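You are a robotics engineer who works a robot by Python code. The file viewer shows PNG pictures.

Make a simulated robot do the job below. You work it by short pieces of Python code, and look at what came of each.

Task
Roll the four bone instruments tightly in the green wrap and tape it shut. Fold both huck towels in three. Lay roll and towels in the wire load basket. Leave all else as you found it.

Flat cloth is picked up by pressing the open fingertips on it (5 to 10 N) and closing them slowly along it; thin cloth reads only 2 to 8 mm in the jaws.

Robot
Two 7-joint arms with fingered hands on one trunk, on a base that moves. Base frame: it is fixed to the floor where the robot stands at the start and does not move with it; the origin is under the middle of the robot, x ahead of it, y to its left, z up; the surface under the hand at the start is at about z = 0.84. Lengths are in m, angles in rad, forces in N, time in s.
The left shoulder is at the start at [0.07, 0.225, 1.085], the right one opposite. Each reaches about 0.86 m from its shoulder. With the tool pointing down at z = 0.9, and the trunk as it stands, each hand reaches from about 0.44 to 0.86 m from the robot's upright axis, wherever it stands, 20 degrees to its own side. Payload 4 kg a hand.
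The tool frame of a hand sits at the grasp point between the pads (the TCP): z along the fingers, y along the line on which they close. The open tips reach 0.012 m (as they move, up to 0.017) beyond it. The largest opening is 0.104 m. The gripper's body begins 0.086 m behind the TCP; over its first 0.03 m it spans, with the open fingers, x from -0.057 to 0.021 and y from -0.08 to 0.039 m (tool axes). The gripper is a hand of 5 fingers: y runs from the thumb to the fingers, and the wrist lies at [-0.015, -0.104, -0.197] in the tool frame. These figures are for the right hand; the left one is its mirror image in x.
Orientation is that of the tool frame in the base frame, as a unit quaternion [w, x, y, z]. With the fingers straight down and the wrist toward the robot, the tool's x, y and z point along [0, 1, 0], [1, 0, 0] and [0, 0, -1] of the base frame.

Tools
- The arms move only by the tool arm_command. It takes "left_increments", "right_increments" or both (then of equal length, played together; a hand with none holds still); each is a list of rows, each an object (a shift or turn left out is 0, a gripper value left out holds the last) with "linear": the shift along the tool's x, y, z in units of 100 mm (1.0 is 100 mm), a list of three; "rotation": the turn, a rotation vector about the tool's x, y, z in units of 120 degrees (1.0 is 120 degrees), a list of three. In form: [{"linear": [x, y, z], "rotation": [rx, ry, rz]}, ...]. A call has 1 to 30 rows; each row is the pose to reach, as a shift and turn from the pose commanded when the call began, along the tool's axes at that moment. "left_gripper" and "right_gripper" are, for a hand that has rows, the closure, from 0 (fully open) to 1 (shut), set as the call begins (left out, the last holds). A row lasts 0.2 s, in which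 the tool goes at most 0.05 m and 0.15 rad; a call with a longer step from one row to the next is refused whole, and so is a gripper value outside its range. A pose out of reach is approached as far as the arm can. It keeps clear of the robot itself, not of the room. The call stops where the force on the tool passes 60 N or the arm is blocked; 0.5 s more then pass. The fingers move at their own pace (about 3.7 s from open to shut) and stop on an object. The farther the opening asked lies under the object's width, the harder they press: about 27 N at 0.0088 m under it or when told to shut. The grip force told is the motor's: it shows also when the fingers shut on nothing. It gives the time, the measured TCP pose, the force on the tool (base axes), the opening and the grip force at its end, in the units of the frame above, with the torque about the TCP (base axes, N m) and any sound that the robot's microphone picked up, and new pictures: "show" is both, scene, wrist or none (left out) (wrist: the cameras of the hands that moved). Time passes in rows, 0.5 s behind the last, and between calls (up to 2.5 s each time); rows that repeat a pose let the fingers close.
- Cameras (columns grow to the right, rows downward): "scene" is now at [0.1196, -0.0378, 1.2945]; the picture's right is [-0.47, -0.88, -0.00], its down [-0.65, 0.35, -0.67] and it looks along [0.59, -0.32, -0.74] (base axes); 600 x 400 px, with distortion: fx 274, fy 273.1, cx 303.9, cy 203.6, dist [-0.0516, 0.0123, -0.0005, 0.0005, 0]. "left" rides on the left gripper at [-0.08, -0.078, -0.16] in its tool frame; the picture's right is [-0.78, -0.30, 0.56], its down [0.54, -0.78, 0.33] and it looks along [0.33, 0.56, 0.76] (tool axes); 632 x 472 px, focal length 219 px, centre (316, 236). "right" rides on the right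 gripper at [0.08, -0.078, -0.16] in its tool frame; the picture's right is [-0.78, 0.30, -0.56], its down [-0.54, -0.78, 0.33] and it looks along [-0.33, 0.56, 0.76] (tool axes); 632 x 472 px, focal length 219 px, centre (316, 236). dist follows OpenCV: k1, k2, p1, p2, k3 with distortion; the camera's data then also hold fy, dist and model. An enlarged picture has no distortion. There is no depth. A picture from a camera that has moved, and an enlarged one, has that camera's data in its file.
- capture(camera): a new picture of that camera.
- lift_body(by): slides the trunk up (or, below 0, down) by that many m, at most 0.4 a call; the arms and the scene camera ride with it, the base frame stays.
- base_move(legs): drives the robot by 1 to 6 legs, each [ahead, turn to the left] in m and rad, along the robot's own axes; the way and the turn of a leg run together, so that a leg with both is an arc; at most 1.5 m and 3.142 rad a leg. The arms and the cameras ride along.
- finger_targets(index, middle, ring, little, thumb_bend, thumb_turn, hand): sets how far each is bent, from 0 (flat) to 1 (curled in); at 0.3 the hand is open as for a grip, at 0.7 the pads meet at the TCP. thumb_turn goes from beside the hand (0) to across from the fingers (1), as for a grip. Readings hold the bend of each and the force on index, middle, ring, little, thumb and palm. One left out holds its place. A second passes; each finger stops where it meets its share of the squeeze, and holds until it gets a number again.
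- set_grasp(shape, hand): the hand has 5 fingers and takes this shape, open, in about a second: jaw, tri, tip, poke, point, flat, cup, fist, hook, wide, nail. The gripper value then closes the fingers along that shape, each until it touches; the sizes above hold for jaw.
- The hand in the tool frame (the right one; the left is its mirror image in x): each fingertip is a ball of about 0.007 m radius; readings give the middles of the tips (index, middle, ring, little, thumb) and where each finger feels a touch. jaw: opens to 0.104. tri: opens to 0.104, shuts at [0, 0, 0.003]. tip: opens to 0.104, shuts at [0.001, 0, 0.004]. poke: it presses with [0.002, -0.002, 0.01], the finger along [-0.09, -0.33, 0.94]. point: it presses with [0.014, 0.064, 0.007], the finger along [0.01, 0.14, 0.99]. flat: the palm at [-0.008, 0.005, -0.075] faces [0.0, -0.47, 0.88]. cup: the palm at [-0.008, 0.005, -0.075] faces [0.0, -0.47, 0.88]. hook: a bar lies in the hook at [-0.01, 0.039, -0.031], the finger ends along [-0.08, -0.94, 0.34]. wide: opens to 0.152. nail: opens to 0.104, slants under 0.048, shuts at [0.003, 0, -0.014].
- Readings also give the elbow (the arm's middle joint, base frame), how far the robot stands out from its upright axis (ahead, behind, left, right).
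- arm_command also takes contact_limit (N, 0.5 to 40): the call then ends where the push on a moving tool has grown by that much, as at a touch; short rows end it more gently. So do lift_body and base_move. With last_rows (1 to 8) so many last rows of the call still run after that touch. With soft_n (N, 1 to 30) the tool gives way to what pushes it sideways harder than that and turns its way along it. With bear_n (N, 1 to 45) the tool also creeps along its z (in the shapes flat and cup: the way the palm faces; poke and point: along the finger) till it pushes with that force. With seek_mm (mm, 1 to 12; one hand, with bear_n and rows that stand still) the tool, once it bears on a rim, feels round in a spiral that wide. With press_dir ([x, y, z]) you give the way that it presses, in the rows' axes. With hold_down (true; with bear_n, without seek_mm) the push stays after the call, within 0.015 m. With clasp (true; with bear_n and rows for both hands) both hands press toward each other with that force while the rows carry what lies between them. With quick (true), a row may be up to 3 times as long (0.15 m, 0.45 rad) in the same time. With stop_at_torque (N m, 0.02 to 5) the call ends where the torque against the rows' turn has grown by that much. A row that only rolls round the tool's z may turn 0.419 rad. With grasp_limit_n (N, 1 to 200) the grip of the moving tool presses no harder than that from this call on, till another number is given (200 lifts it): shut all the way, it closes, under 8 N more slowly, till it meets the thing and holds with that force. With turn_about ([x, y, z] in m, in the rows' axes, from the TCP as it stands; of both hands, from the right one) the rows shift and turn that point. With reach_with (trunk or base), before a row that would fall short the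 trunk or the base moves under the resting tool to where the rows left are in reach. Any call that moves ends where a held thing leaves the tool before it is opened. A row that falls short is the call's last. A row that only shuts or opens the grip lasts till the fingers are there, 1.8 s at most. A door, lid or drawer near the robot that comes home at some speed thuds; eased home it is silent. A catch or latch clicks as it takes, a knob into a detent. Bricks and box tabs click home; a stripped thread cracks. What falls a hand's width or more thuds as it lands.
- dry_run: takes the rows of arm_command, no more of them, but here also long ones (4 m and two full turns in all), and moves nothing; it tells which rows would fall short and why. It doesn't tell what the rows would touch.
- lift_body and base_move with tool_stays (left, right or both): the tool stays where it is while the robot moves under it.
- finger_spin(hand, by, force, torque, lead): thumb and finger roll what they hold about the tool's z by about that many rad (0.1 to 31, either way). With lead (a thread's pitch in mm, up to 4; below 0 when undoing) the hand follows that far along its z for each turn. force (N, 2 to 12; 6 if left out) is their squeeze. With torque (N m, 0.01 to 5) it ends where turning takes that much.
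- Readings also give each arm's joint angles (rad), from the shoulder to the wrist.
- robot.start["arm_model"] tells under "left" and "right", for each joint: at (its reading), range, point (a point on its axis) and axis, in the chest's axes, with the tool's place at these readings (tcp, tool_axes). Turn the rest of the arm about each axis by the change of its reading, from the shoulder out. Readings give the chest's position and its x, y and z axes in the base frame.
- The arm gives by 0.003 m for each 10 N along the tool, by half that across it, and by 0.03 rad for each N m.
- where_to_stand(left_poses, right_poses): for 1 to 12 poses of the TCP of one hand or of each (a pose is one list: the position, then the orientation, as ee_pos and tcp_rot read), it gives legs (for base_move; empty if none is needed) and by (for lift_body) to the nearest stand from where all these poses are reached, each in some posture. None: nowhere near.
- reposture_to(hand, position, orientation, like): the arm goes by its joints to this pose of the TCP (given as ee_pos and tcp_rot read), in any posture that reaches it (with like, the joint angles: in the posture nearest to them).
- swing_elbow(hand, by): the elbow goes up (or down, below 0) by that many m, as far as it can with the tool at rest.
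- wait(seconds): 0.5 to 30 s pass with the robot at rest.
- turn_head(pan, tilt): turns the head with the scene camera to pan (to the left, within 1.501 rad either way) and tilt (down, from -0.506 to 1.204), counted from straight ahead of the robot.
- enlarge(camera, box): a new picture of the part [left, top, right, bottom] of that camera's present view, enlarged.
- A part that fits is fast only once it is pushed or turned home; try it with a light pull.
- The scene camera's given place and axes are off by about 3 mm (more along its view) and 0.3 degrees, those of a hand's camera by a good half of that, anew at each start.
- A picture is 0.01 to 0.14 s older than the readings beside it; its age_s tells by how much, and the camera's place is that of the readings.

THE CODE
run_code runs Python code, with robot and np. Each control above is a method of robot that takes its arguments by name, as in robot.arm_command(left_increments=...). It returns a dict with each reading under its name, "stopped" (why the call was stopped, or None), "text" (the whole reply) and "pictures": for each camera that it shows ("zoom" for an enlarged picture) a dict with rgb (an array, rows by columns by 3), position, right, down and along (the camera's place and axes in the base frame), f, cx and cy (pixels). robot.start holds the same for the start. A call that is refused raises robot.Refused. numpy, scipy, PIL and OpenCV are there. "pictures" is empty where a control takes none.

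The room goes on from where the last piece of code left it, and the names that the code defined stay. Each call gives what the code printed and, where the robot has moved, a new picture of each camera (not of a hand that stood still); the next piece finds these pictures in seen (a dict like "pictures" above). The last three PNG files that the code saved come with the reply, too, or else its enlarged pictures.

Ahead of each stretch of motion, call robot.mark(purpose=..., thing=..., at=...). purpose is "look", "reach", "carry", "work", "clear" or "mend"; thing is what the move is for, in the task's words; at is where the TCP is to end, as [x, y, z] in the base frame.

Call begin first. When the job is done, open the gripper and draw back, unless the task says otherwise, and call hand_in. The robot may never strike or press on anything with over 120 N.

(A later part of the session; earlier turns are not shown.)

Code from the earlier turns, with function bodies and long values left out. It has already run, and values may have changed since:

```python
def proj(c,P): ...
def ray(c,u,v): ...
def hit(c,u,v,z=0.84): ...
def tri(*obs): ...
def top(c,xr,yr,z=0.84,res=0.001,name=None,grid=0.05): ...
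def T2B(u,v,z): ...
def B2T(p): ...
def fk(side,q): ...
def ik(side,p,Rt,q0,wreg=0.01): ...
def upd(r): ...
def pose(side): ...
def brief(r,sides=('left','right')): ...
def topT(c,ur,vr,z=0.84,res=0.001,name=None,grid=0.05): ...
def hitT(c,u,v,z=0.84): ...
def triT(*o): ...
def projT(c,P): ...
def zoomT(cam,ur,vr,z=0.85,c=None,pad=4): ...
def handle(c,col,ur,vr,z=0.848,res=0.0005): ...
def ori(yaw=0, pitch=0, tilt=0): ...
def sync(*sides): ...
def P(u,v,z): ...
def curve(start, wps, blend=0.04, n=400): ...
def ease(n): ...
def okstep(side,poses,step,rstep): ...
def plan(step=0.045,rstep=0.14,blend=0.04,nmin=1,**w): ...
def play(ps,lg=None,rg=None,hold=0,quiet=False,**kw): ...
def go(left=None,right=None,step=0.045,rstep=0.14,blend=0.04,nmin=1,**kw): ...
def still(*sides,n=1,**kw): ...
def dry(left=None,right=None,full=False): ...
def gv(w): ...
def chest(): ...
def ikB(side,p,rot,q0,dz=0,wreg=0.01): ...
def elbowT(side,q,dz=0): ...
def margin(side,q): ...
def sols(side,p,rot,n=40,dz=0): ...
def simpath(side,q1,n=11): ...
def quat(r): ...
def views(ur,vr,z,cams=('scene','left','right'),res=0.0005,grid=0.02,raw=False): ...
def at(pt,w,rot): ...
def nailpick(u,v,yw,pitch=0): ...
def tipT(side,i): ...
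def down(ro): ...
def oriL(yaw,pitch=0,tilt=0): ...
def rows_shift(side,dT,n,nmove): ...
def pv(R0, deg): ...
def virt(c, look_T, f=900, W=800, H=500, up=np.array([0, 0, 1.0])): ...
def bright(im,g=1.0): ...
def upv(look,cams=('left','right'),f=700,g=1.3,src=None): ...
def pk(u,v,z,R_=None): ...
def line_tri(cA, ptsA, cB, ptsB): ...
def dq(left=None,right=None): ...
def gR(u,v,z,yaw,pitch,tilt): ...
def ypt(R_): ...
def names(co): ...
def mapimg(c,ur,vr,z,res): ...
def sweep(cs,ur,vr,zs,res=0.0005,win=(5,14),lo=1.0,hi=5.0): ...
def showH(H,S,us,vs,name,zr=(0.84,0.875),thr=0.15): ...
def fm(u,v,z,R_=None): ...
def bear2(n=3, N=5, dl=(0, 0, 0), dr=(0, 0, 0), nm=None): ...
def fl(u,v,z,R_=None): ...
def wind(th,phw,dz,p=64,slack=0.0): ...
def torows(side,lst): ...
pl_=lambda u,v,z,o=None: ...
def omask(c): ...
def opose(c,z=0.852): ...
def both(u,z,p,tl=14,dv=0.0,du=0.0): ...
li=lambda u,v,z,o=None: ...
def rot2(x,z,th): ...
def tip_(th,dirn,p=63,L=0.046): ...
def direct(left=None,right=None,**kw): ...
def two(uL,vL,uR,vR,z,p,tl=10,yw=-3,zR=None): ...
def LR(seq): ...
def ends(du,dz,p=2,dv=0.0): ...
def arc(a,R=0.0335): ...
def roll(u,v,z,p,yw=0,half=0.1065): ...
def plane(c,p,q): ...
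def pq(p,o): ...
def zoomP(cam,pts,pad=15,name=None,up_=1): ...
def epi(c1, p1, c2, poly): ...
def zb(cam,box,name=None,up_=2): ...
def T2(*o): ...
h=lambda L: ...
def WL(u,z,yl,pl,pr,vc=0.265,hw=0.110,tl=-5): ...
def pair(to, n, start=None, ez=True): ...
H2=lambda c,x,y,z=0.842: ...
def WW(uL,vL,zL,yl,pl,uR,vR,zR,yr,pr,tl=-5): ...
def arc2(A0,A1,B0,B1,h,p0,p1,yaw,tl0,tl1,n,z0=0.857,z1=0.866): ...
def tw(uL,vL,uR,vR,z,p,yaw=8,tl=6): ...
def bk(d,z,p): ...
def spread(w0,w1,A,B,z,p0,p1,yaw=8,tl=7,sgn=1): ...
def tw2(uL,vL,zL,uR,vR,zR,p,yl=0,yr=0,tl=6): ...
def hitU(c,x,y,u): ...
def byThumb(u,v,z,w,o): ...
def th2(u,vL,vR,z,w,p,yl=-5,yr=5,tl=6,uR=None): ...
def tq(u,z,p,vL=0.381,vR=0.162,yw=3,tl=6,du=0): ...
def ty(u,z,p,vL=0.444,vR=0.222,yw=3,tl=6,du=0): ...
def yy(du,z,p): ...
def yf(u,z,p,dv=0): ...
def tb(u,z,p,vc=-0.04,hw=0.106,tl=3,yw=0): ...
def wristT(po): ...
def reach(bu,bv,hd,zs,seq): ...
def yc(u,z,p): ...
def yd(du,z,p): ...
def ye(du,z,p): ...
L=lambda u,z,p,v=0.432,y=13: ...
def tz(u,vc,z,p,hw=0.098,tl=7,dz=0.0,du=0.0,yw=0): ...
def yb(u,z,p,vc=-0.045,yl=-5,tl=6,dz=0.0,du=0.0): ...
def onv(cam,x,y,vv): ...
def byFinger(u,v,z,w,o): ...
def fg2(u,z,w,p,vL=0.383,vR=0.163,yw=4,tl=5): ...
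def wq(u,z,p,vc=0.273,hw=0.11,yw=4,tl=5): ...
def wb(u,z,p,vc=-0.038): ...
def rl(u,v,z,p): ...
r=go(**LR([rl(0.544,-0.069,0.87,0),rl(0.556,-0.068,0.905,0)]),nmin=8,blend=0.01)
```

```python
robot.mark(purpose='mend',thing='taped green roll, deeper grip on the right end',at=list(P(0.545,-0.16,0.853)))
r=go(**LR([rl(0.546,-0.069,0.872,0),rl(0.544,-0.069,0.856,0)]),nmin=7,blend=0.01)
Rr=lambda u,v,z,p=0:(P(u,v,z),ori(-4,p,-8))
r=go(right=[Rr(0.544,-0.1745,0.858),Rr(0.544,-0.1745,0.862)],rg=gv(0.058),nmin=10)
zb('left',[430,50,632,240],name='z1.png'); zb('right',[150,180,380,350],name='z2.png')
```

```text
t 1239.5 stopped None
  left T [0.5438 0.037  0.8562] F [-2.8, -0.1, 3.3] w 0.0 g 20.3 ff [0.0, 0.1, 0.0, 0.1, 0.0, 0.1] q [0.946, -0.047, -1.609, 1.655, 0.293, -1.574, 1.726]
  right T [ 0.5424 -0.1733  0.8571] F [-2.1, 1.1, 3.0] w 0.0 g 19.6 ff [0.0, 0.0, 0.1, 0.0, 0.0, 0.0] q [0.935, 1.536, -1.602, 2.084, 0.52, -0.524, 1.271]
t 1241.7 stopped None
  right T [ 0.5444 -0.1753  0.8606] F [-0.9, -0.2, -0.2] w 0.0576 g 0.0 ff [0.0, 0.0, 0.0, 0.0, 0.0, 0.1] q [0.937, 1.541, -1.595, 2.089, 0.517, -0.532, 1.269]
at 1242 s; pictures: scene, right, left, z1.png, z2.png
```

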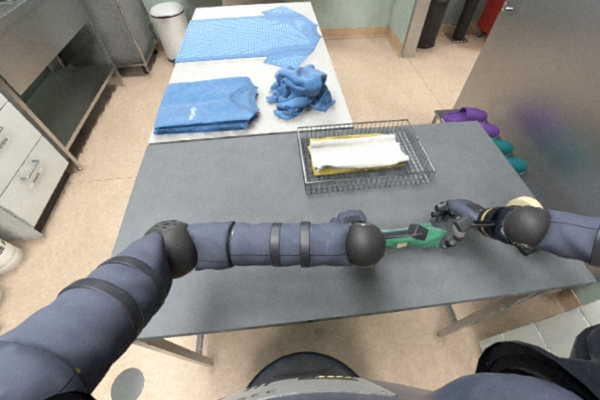

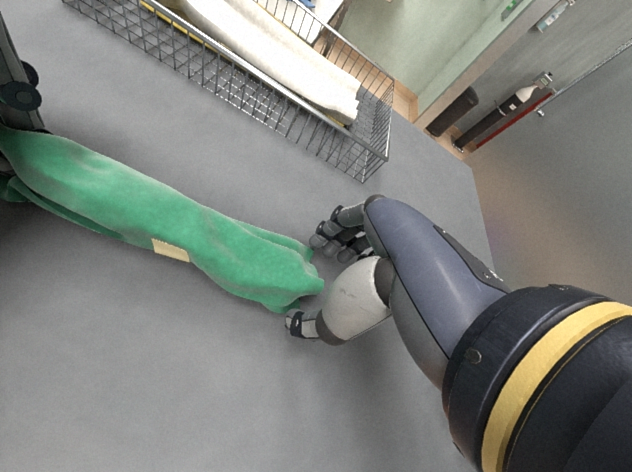

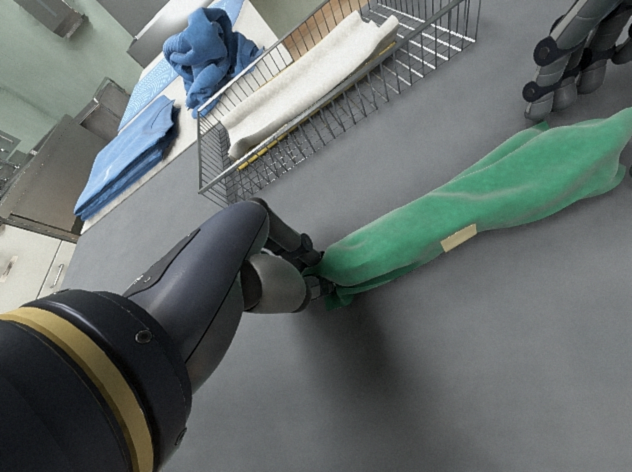

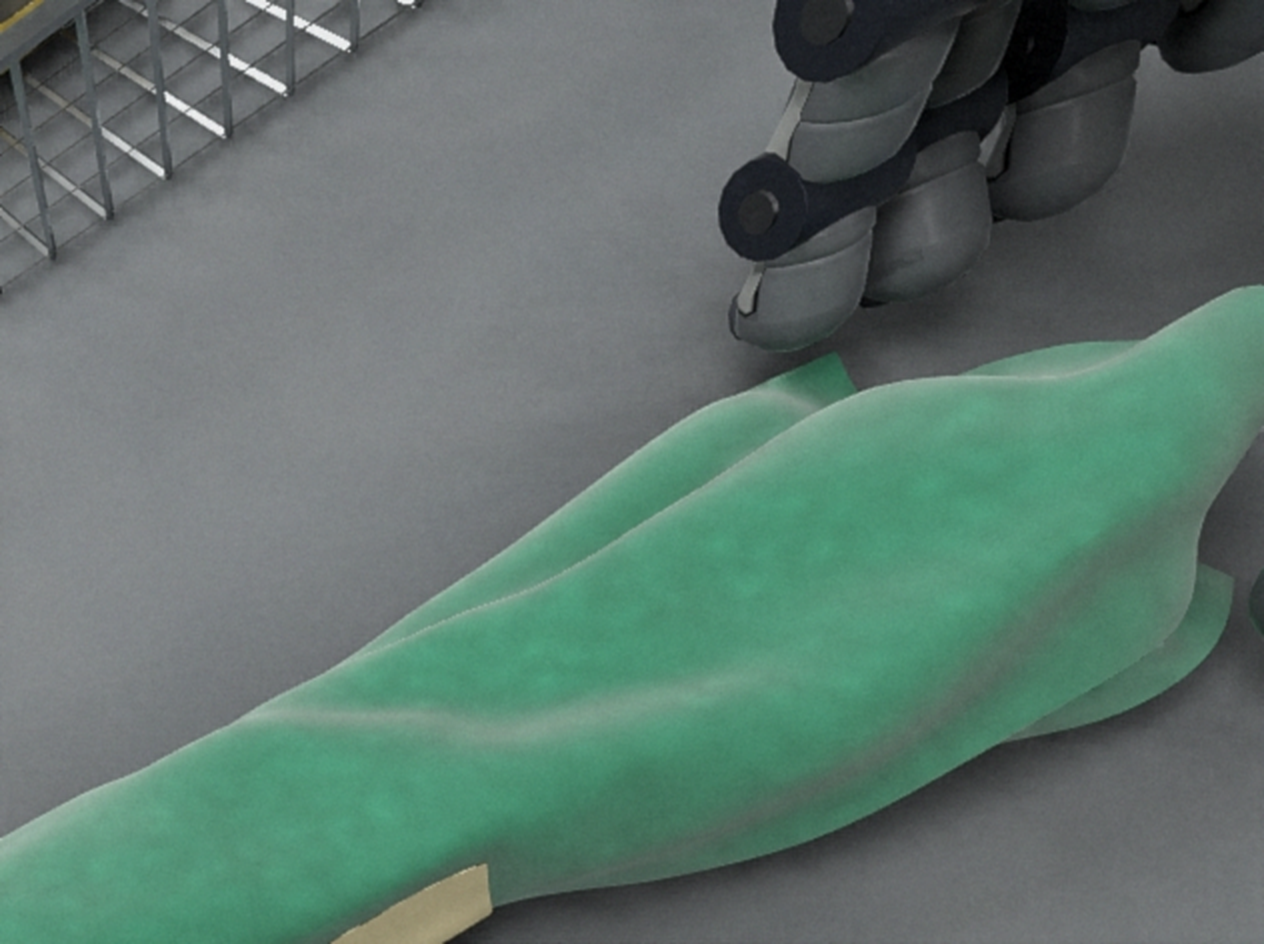

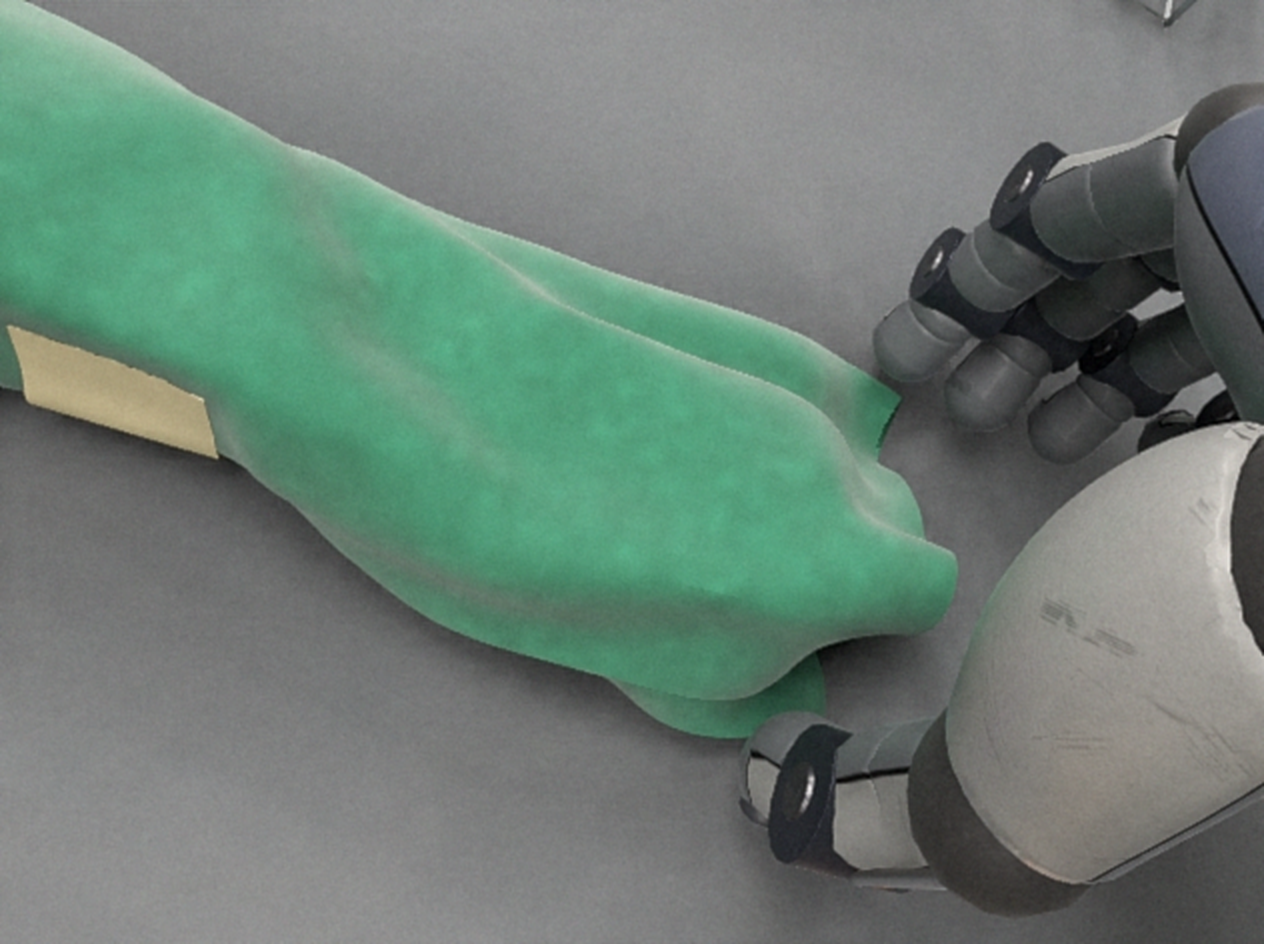

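```python
print('flap corner',T2(('left',836,353),('right',902,400)))
print('near low corner',T2(('left',1232,578),('right',815,655)))
print('top tip',T2(('left',1245,286),('right',950,555)))
print('tape',T2(('left',486,864),('right',204,398)))
views((0.48,0.62),(-0.22,0.06),0.85,cams=('scene','left','right'),res=0.0003,grid=0.02)
```

```text
flap corner (array([ 0.5762, -0.1762,  0.8463]), array([0.0014, 0.0014]))
near low corner (array([ 0.5208, -0.1712,  0.852 ]), array([0.0053, 0.0053]))
top tip (array([ 0.5401, -0.1811,  0.873 ]), array([0.0012, 0.0012]))
tape (array([ 0.5219, -0.0804,  0.8665]), array([0.0015, 0.0015]))
at 1242 s; pictures: v_scene.png, v_left.png, v_right.png
```

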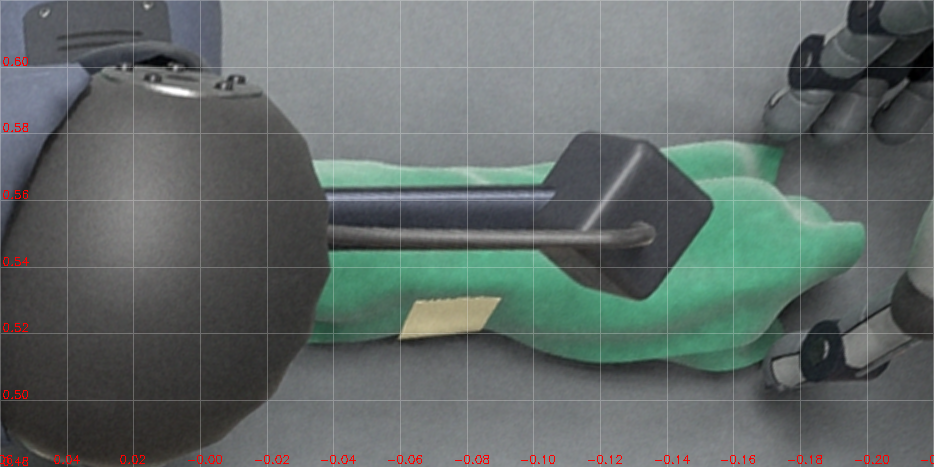

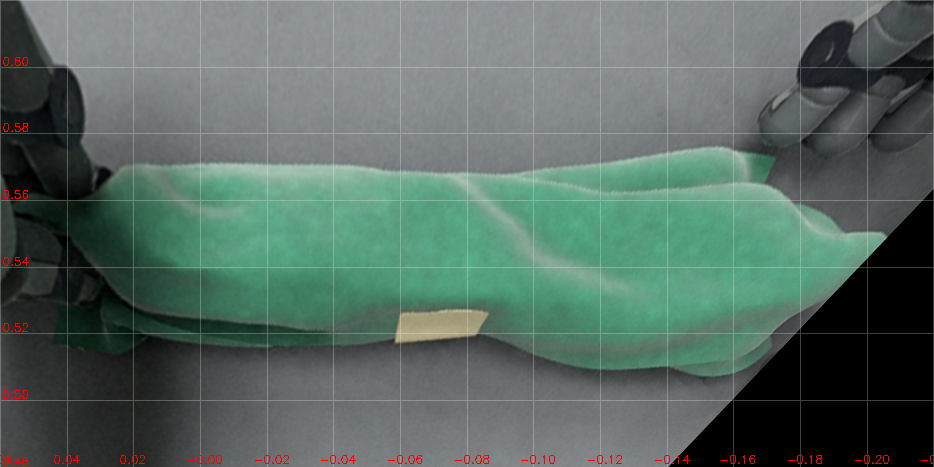

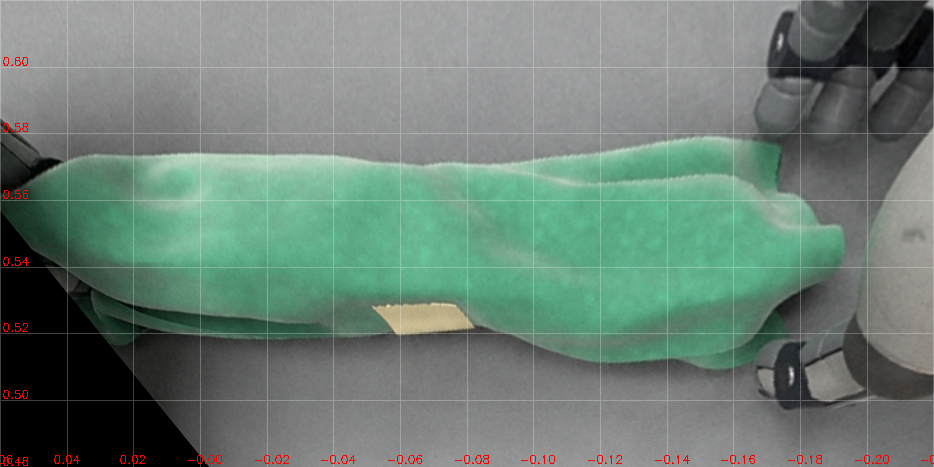

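```python
r=go(right=[Rr(0.543,-0.173,0.862),Rr(0.5425,-0.157,0.861),Rr(0.5425,-0.157,0.856)],rg=gv(0.071),nmin=7,blend=0.004,contact_limit=8)
r=still('right',n=4,bear_n=5); sync('right')
print([np.round(tipT('right',i),4) for i in (0,1,4)])
r=still('right',n=20,rg=1,bear_n=4,grasp_limit_n=7); sync('right')
r=still('right',n=3,rg=1,grasp_limit_n=20)
print([np.round(tipT('right',i),4) for i in (0,1,4)],r['right_bend'])
zb('left',[400,50,632,260],name='z1.png'); zb('right',[130,180,380,370],name='z2.png')
```

```text
t 1243.7 stopped None
  right T [ 0.543  -0.1573  0.8563] F [-2.0, 1.5, 0.9] w 0.0708 g 0.1 ff [0.0, 0.0, 0.0, 0.0, 0.0, 0.0] q [0.923, 1.506, -1.592, 2.115, 0.466, -0.581, 1.323]
t 1244.9 stopped None
  right T [ 0.5428 -0.156   0.8536] F [-1.7, 1.1, 3.5] w 0.0704 g 0.0 ff [0.1, 3.6, 0.0, 0.0, 0.0, 0.0] q [0.913, 1.501, -1.593, 2.114, 0.433, -0.581, 1.349]
[array([ 0.5853, -0.1521,  0.8508]), array([ 0.5851, -0.1682,  0.848 ]), array([ 0.4995, -0.1524,  0.8501])]
t 1253.2 stopped None
  right T [ 0.5426 -0.156   0.8522] F [-3.0, -1.3, 4.6] w 0.0224 g 7.1 ff [2.0, 0.2, 0.2, 0.0, 1.6, 0.0] q [0.909, 1.497, -1.59, 2.11, 0.436, -0.581, 1.347]
t 1254.3 stopped None
  right T [ 0.543  -0.1562  0.8524] F [-2.6, -0.3, 6.1] w 0.0148 g 19.9 ff [7.2, 0.1, 0.1, 0.1, 0.6, 0.0] q [0.904, 1.497, -1.588, 2.112, 0.421, -0.581, 1.368]
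[array([ 0.5705, -0.1509,  0.8484]), array([ 0.5374, -0.1669,  0.8507]), array([ 0.52  , -0.1538,  0.8489])] [0.54, 0.74, 0.71, 0.45, 0.58, 1.0]
at 1255 s; pictures: scene, right, z1.png, z2.png
```

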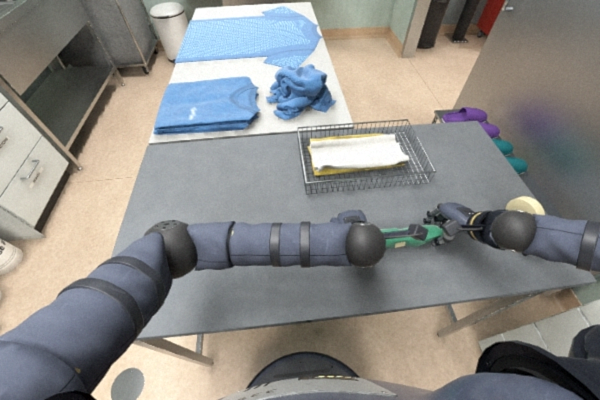

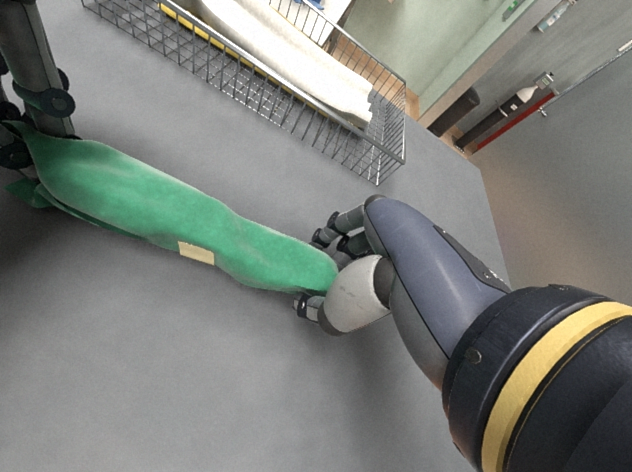

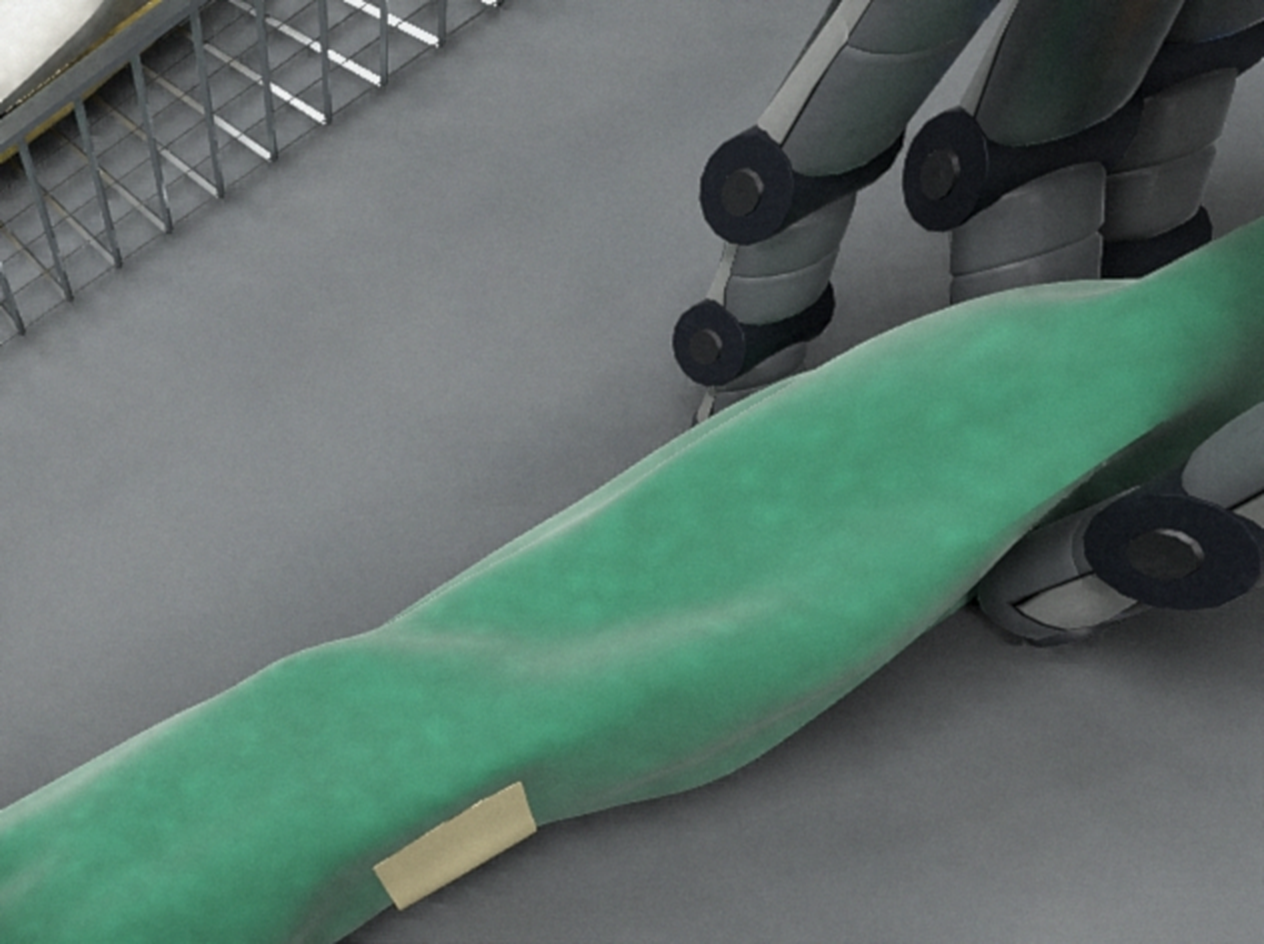

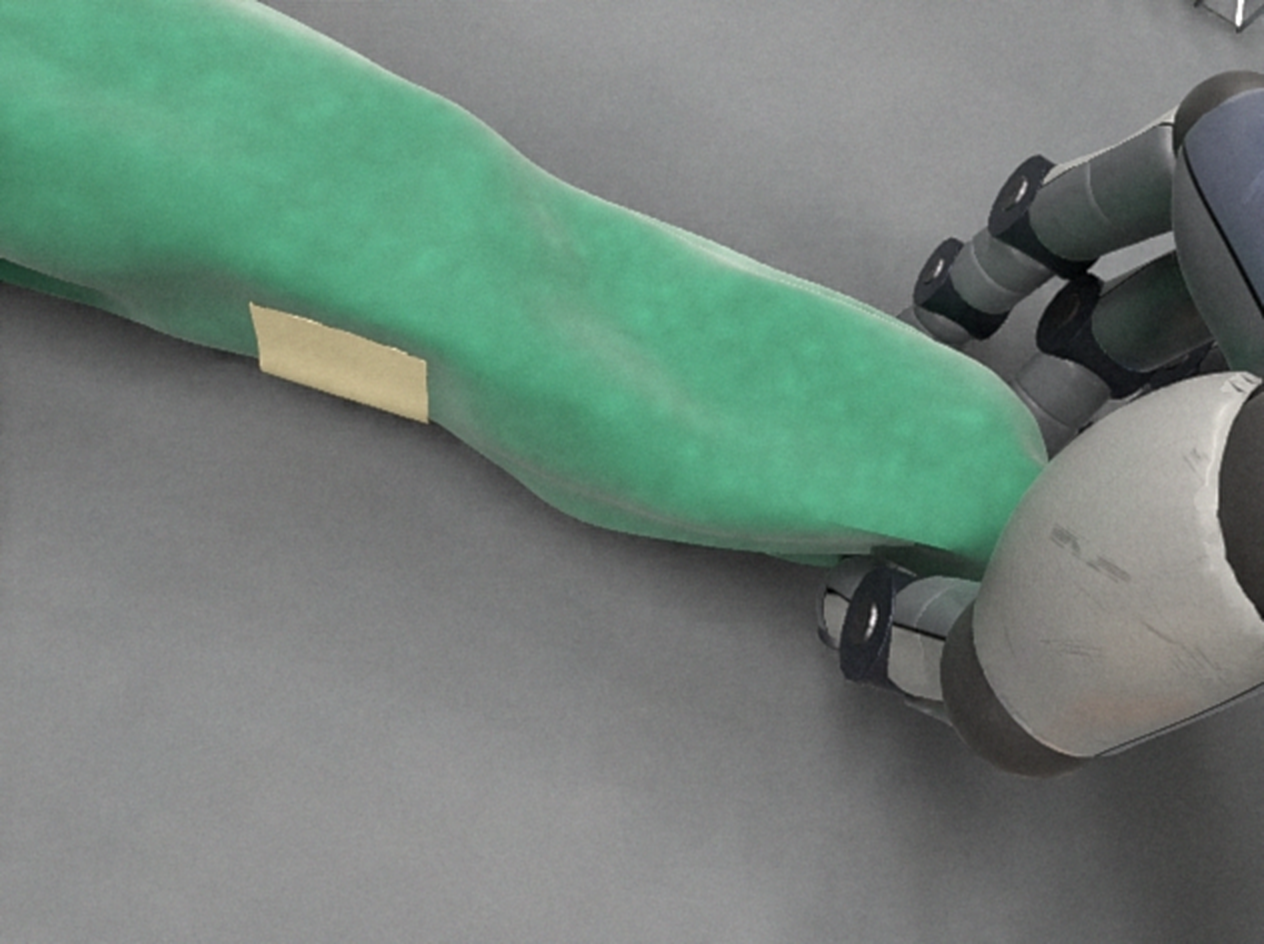

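```python
r=robot.wait(seconds=0.5); upd(r); brief(r,['right'])
print([l for l in r['text'].split('\n') if l.startswith('right_touch') or l.startswith('right_fingertips') or l.startswith('right_bend') or 'right_mean' in l])
p_,ro=pose('right')
for t in (r.get('right_touch') or []):
    if t is not None and not isinstance(t,str): print(np.round(B2T(p_+ro.apply(t)),4))
zb('scene',[405,185,470,250],name='z0.png')
```

```text
t 1255.6 stopped None
  right T [ 0.5428 -0.1555  0.8526] F [-2.6, 0.4, 5.7] w 0.0128 g 20.3 ff [9.2, 0.1, 0.0, 0.0, 0.3, 0.0] q [0.904, 1.497, -1.588, 2.112, 0.421, -0.579, 1.367]
['right_mean force: [-2.63, 0.37, 5.78]', 'right_bend: [0.54, 0.74, 0.71, 0.45, 0.59, 1.0]', 'right_fingertips: [[0.0065, 0.0268, 0.0048], [-0.0094, -0.0066, 0.0009], [-0.028, 0.0028, -0.0007], [-0.0429, 0.0407, -0.0121], [-0.0009, -0.022, 0.0025]]', 'right_touch: [[0.0042, 0.0243, 0.0082], -, -, -, [-0.0012, -0.0153, 0.0039]]']
[ 0.5674 -0.152   0.8452]
[ 0.5275 -0.1551  0.8485]
at 1256 s; pictures: scene, z0.png
```

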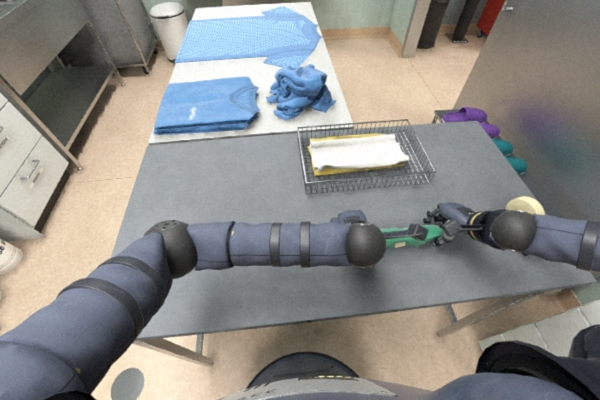

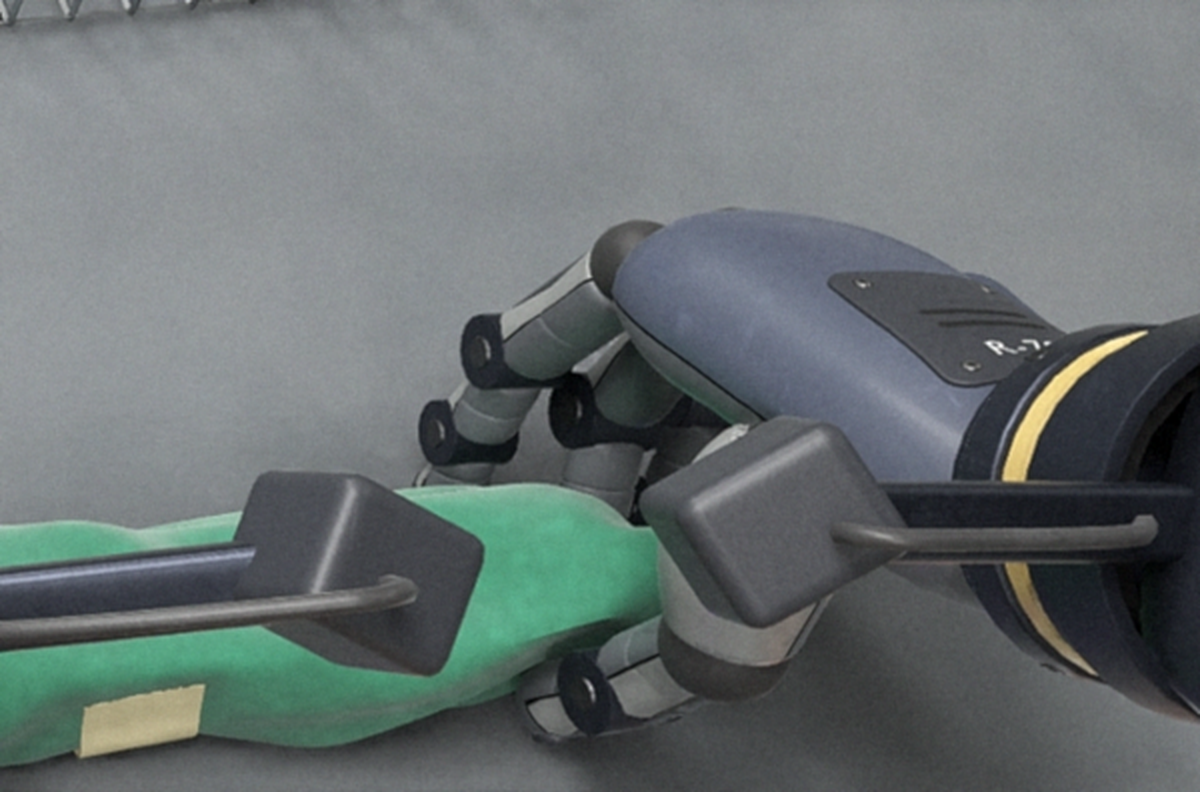

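```python
def rl(u,v,z,p): return roll(u,v,z,p,half=0.0962)
robot.mark(purpose='carry',thing='taped green roll into the wire load basket',at=list(rl(0.755,-0.03,0.865,-12)[0][0]))
r=go(**LR([rl(0.5435,-0.0595,0.868,0),rl(0.55,-0.059,0.898,0)]),nmin=9,blend=0.01)
print([np.round(tipT('right',i),4) for i in (0,1,4)],r['right_bend'], r.get('right_touch'))
zb('left',[280,60,632,340],name='z1.png'); zb('right',[0,90,400,390],name='z2.png'); zb('scene',[375,180,470,255],name='z0.png')
```

```text
t 1259.0 stopped None
  left T [0.5502 0.036  0.8972] F [-1.7, 0.2, -1.6] w 0.0 g 20.0 ff [0.0, 0.0, 0.0, 0.0, 0.0, 0.0] q [1.005, -0.051, -1.55, 1.707, 0.36, -1.639, 1.691]
  right T [ 0.5493 -0.1557  0.8949] F [-1.0, 0.8, -2.5] w 0.0048 g 11.8 ff [0.1, 0.1, 0.1, 0.0, 0.0, 0.1] q [0.974, 1.552, -1.524, 2.171, 0.648, -0.639, 1.183]
[array([ 0.5596, -0.1503,  0.8914]), array([ 0.5466, -0.1664,  0.8907]), array([ 0.5388, -0.1526,  0.8938])] [0.68, 0.72, 0.72, 0.45, 0.65, 1.0] None
at 1259 s; pictures: scene, right, left, z1.png, z2.png, z0.png
```

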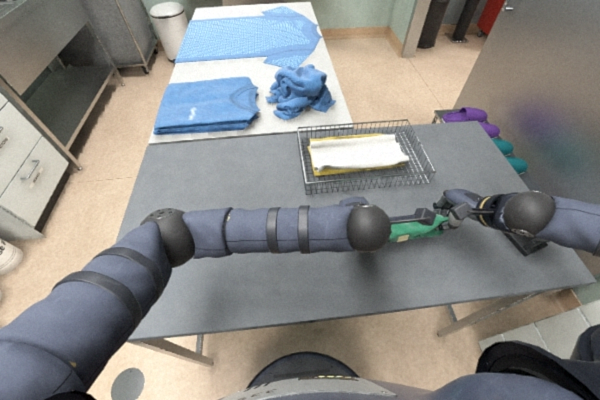

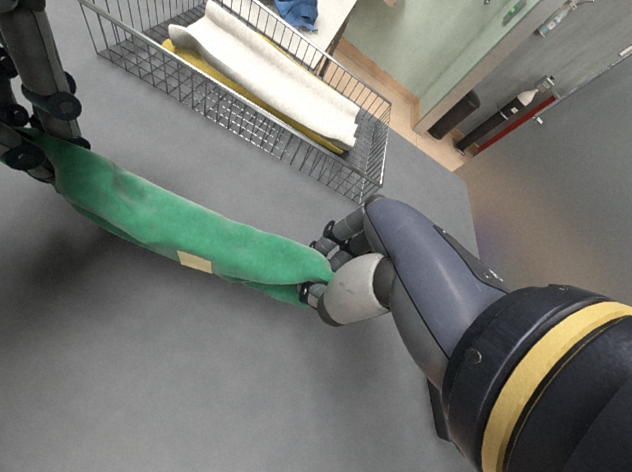

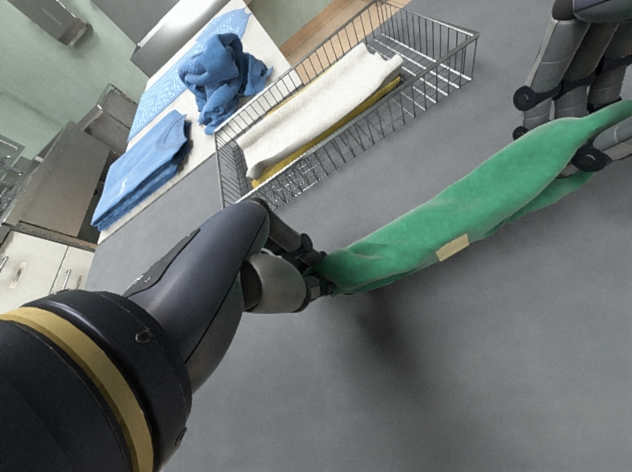

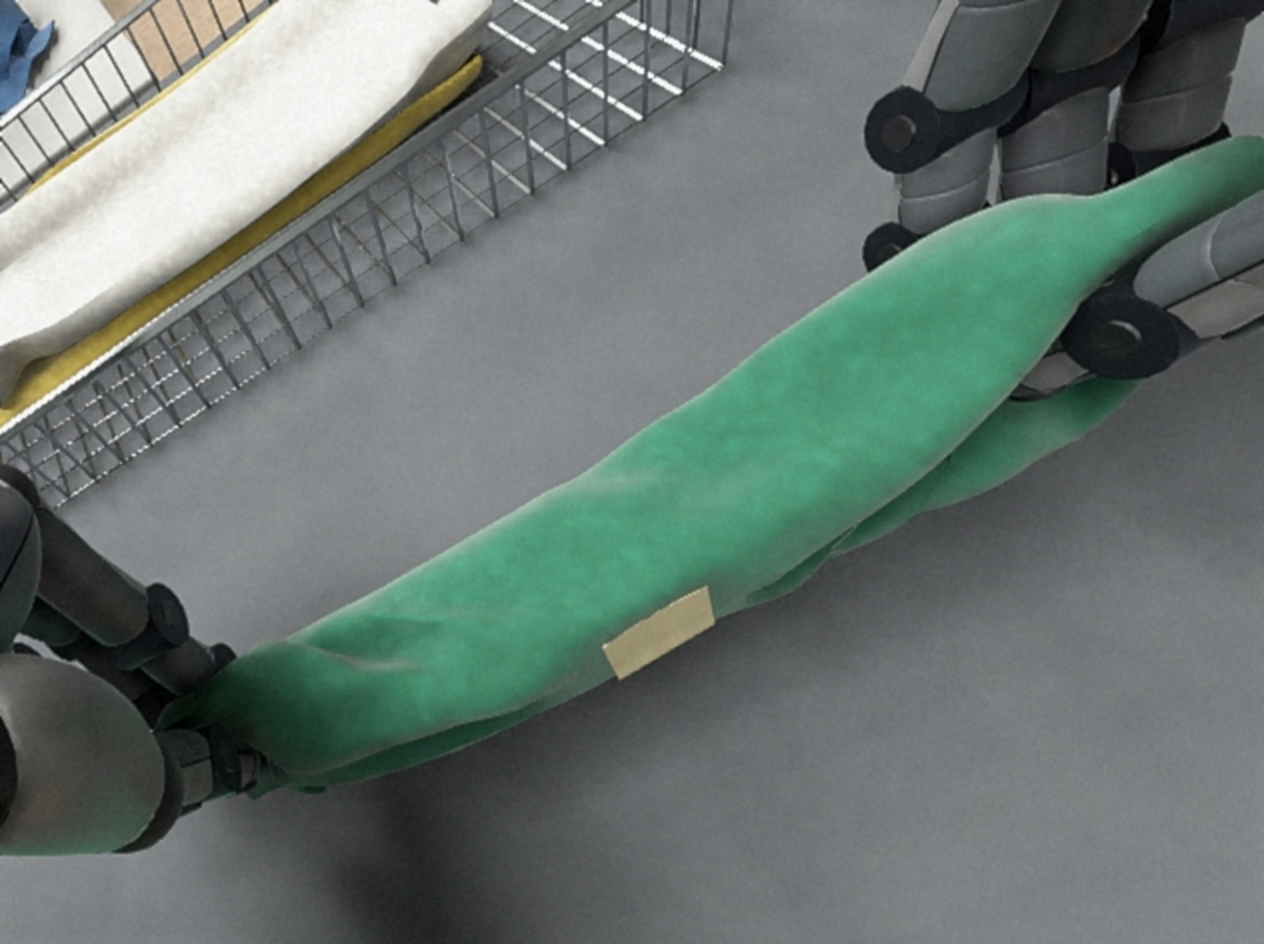

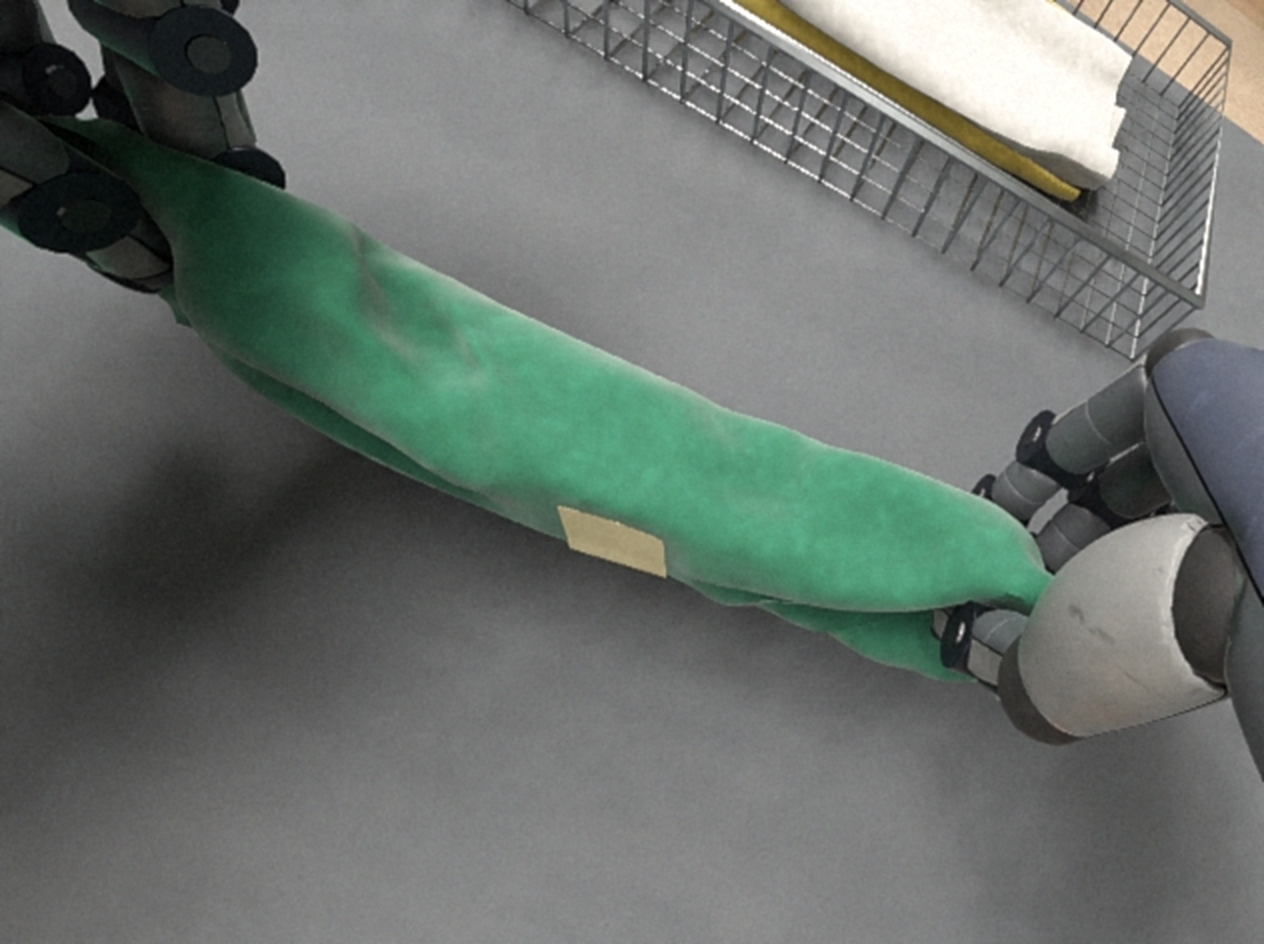

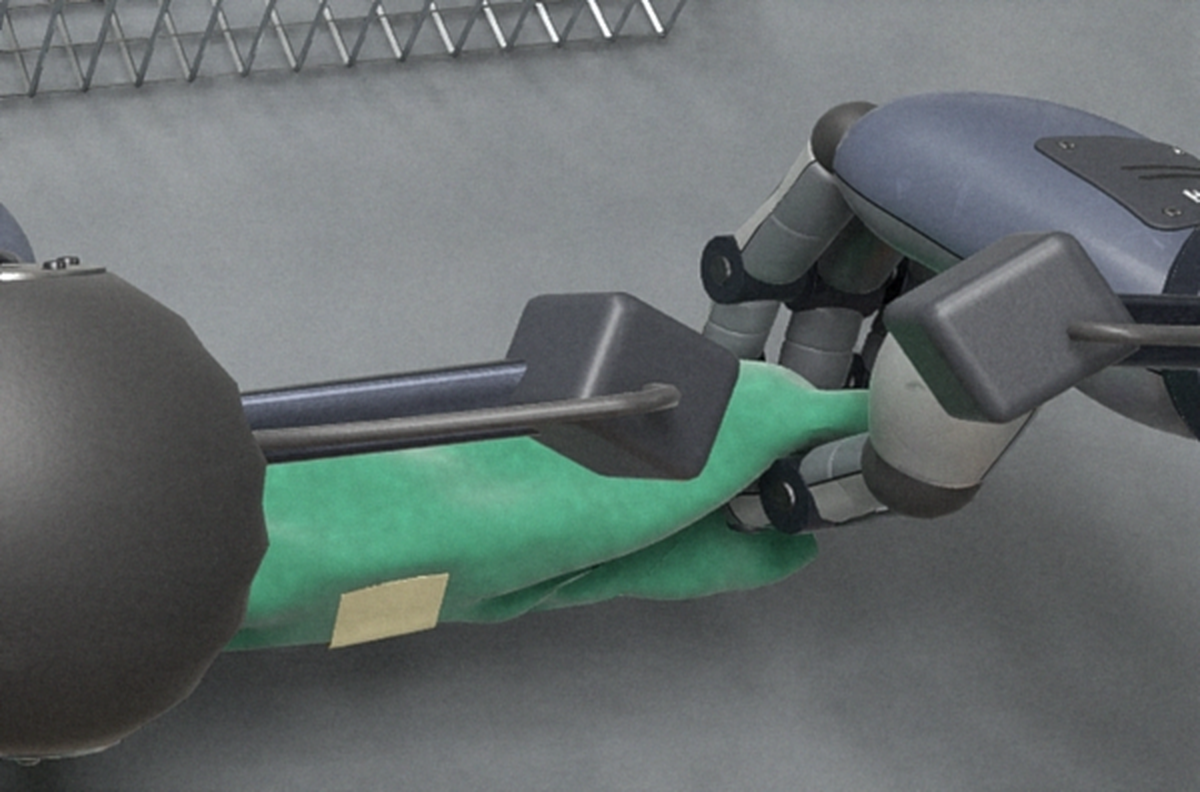

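```python
print('tape',T2(('left',603,645),('right',558,506)),T2(('left',707,587),('right',664,540)),T2(('left',619,679),('right',568,547)),T2(('left',715,622),('right',666,576)))
print('low right',T2(('left',1143,381),('scene',817,548)))
r=robot.wait(seconds=0.6); upd(r); brief(r)
print([np.round(tipT('right',i),4) for i in (0,1,4)],r['right_bend'])
zb('left',[280,60,632,340],name='z1.png')
```

```text
tape (array([ 0.5271, -0.0535,  0.8927]), array([0.0012, 0.0012])) (array([ 0.5282, -0.077 ,  0.8941]), array([0.0016, 0.0016])) (array([ 0.5249, -0.0558,  0.8713]), array([0.0012, 0.0012])) (array([ 0.5262, -0.0797,  0.8738]), array([0.0013, 0.0013]))
low right (array([ 0.5267, -0.1629,  0.8892]), array([0.0019, 0.0019]))
t 1259.9 stopped None
  left T [0.5503 0.0361 0.8971] F [-1.7, 0.4, -1.6] w 0.0 g 20.0 ff [0.2, 0.1, 0.1, 0.0, 0.1, 0.1] q [1.005, -0.051, -1.55, 1.707, 0.358, -1.639, 1.691]
  right T [ 0.5494 -0.1559  0.895 ] F [-0.9, 0.6, -2.5] w 0.0032 g 18.7 ff [0.1, 0.0, 0.0, 0.1, 0.1, 0.0] q [0.974, 1.552, -1.524, 2.171, 0.648, -0.641, 1.185]
[array([ 0.5605, -0.1506,  0.8916]), array([ 0.5463, -0.165 ,  0.891 ]), array([ 0.543 , -0.1525,  0.8938])] [0.67, 0.72, 0.72, 0.45, 0.66, 1.0]
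at 1260 s; pictures: scene, z1.png
```

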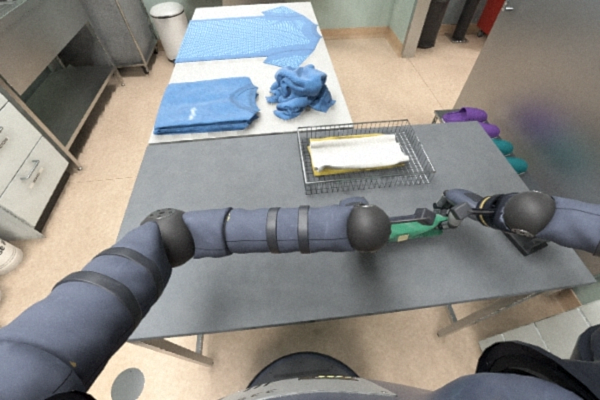

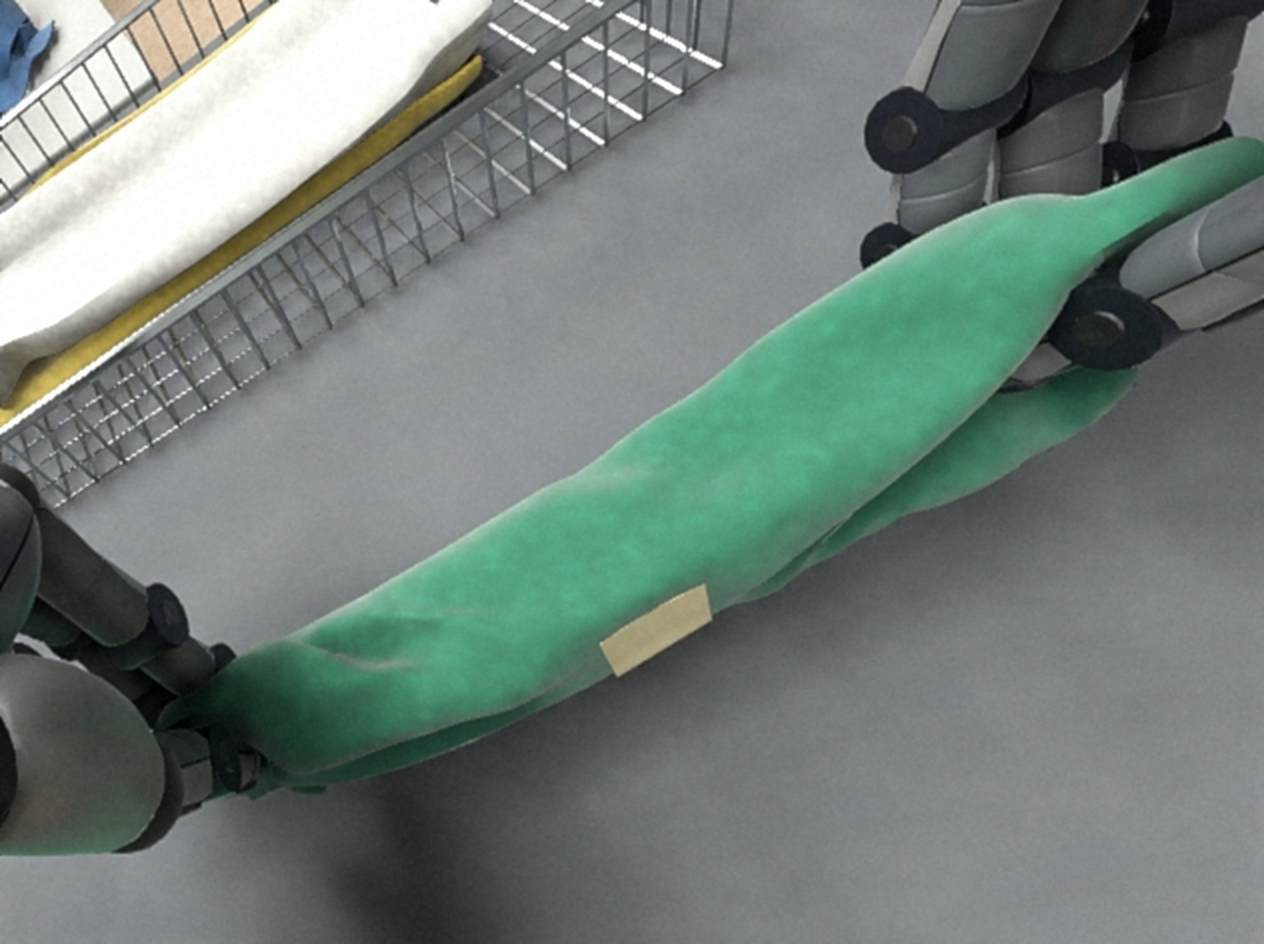

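```python
def rl(u,v,z,p): 
    a,b=roll(u,v,z,p,half=0.096); return a,(b[0]-np.array([0,0,0.001]),b[1])
cy=[rl(0.575,-0.057,0.935,-1),rl(0.66,-0.048,0.962,-6),rl(0.752,-0.04,0.957,-12),rl(0.755,-0.04,0.912,-13)]
print(dq(**LR(cy)))
r=go(**LR(cy),step=0.022,blend=0.025,nmin=18)
zb('left',[280,60,632,400],name='z1.png'); zb('right',[0,70,420,420],name='z2.png'); zb('scene',[290,100,460,210],name='z0.png')
```

```text
every row is in reach
t 1264.1 stopped None
  left T [0.7551 0.0561 0.9122] F [0.9, 0.9, -1.6] w 0.0 g 20.3 ff [0.0, 0.0, 0.0, 0.0, 0.0, 0.1] q [1.339, -0.176, -1.564, 0.799, 1.058, -1.124, 1.129]
  right T [ 0.7551 -0.1356  0.9108] F [-1.6, -0.9, -1.2] w 0.0032 g 19.8 ff [0.1, 0.0, 0.1, 0.1, 0.2, 0.0] q [1.227, 0.902, -1.388, 1.306, 1.297, -1.005, 0.552]
at 1264 s; pictures: scene, right, left, z1.png, z2.png, z0.png
```

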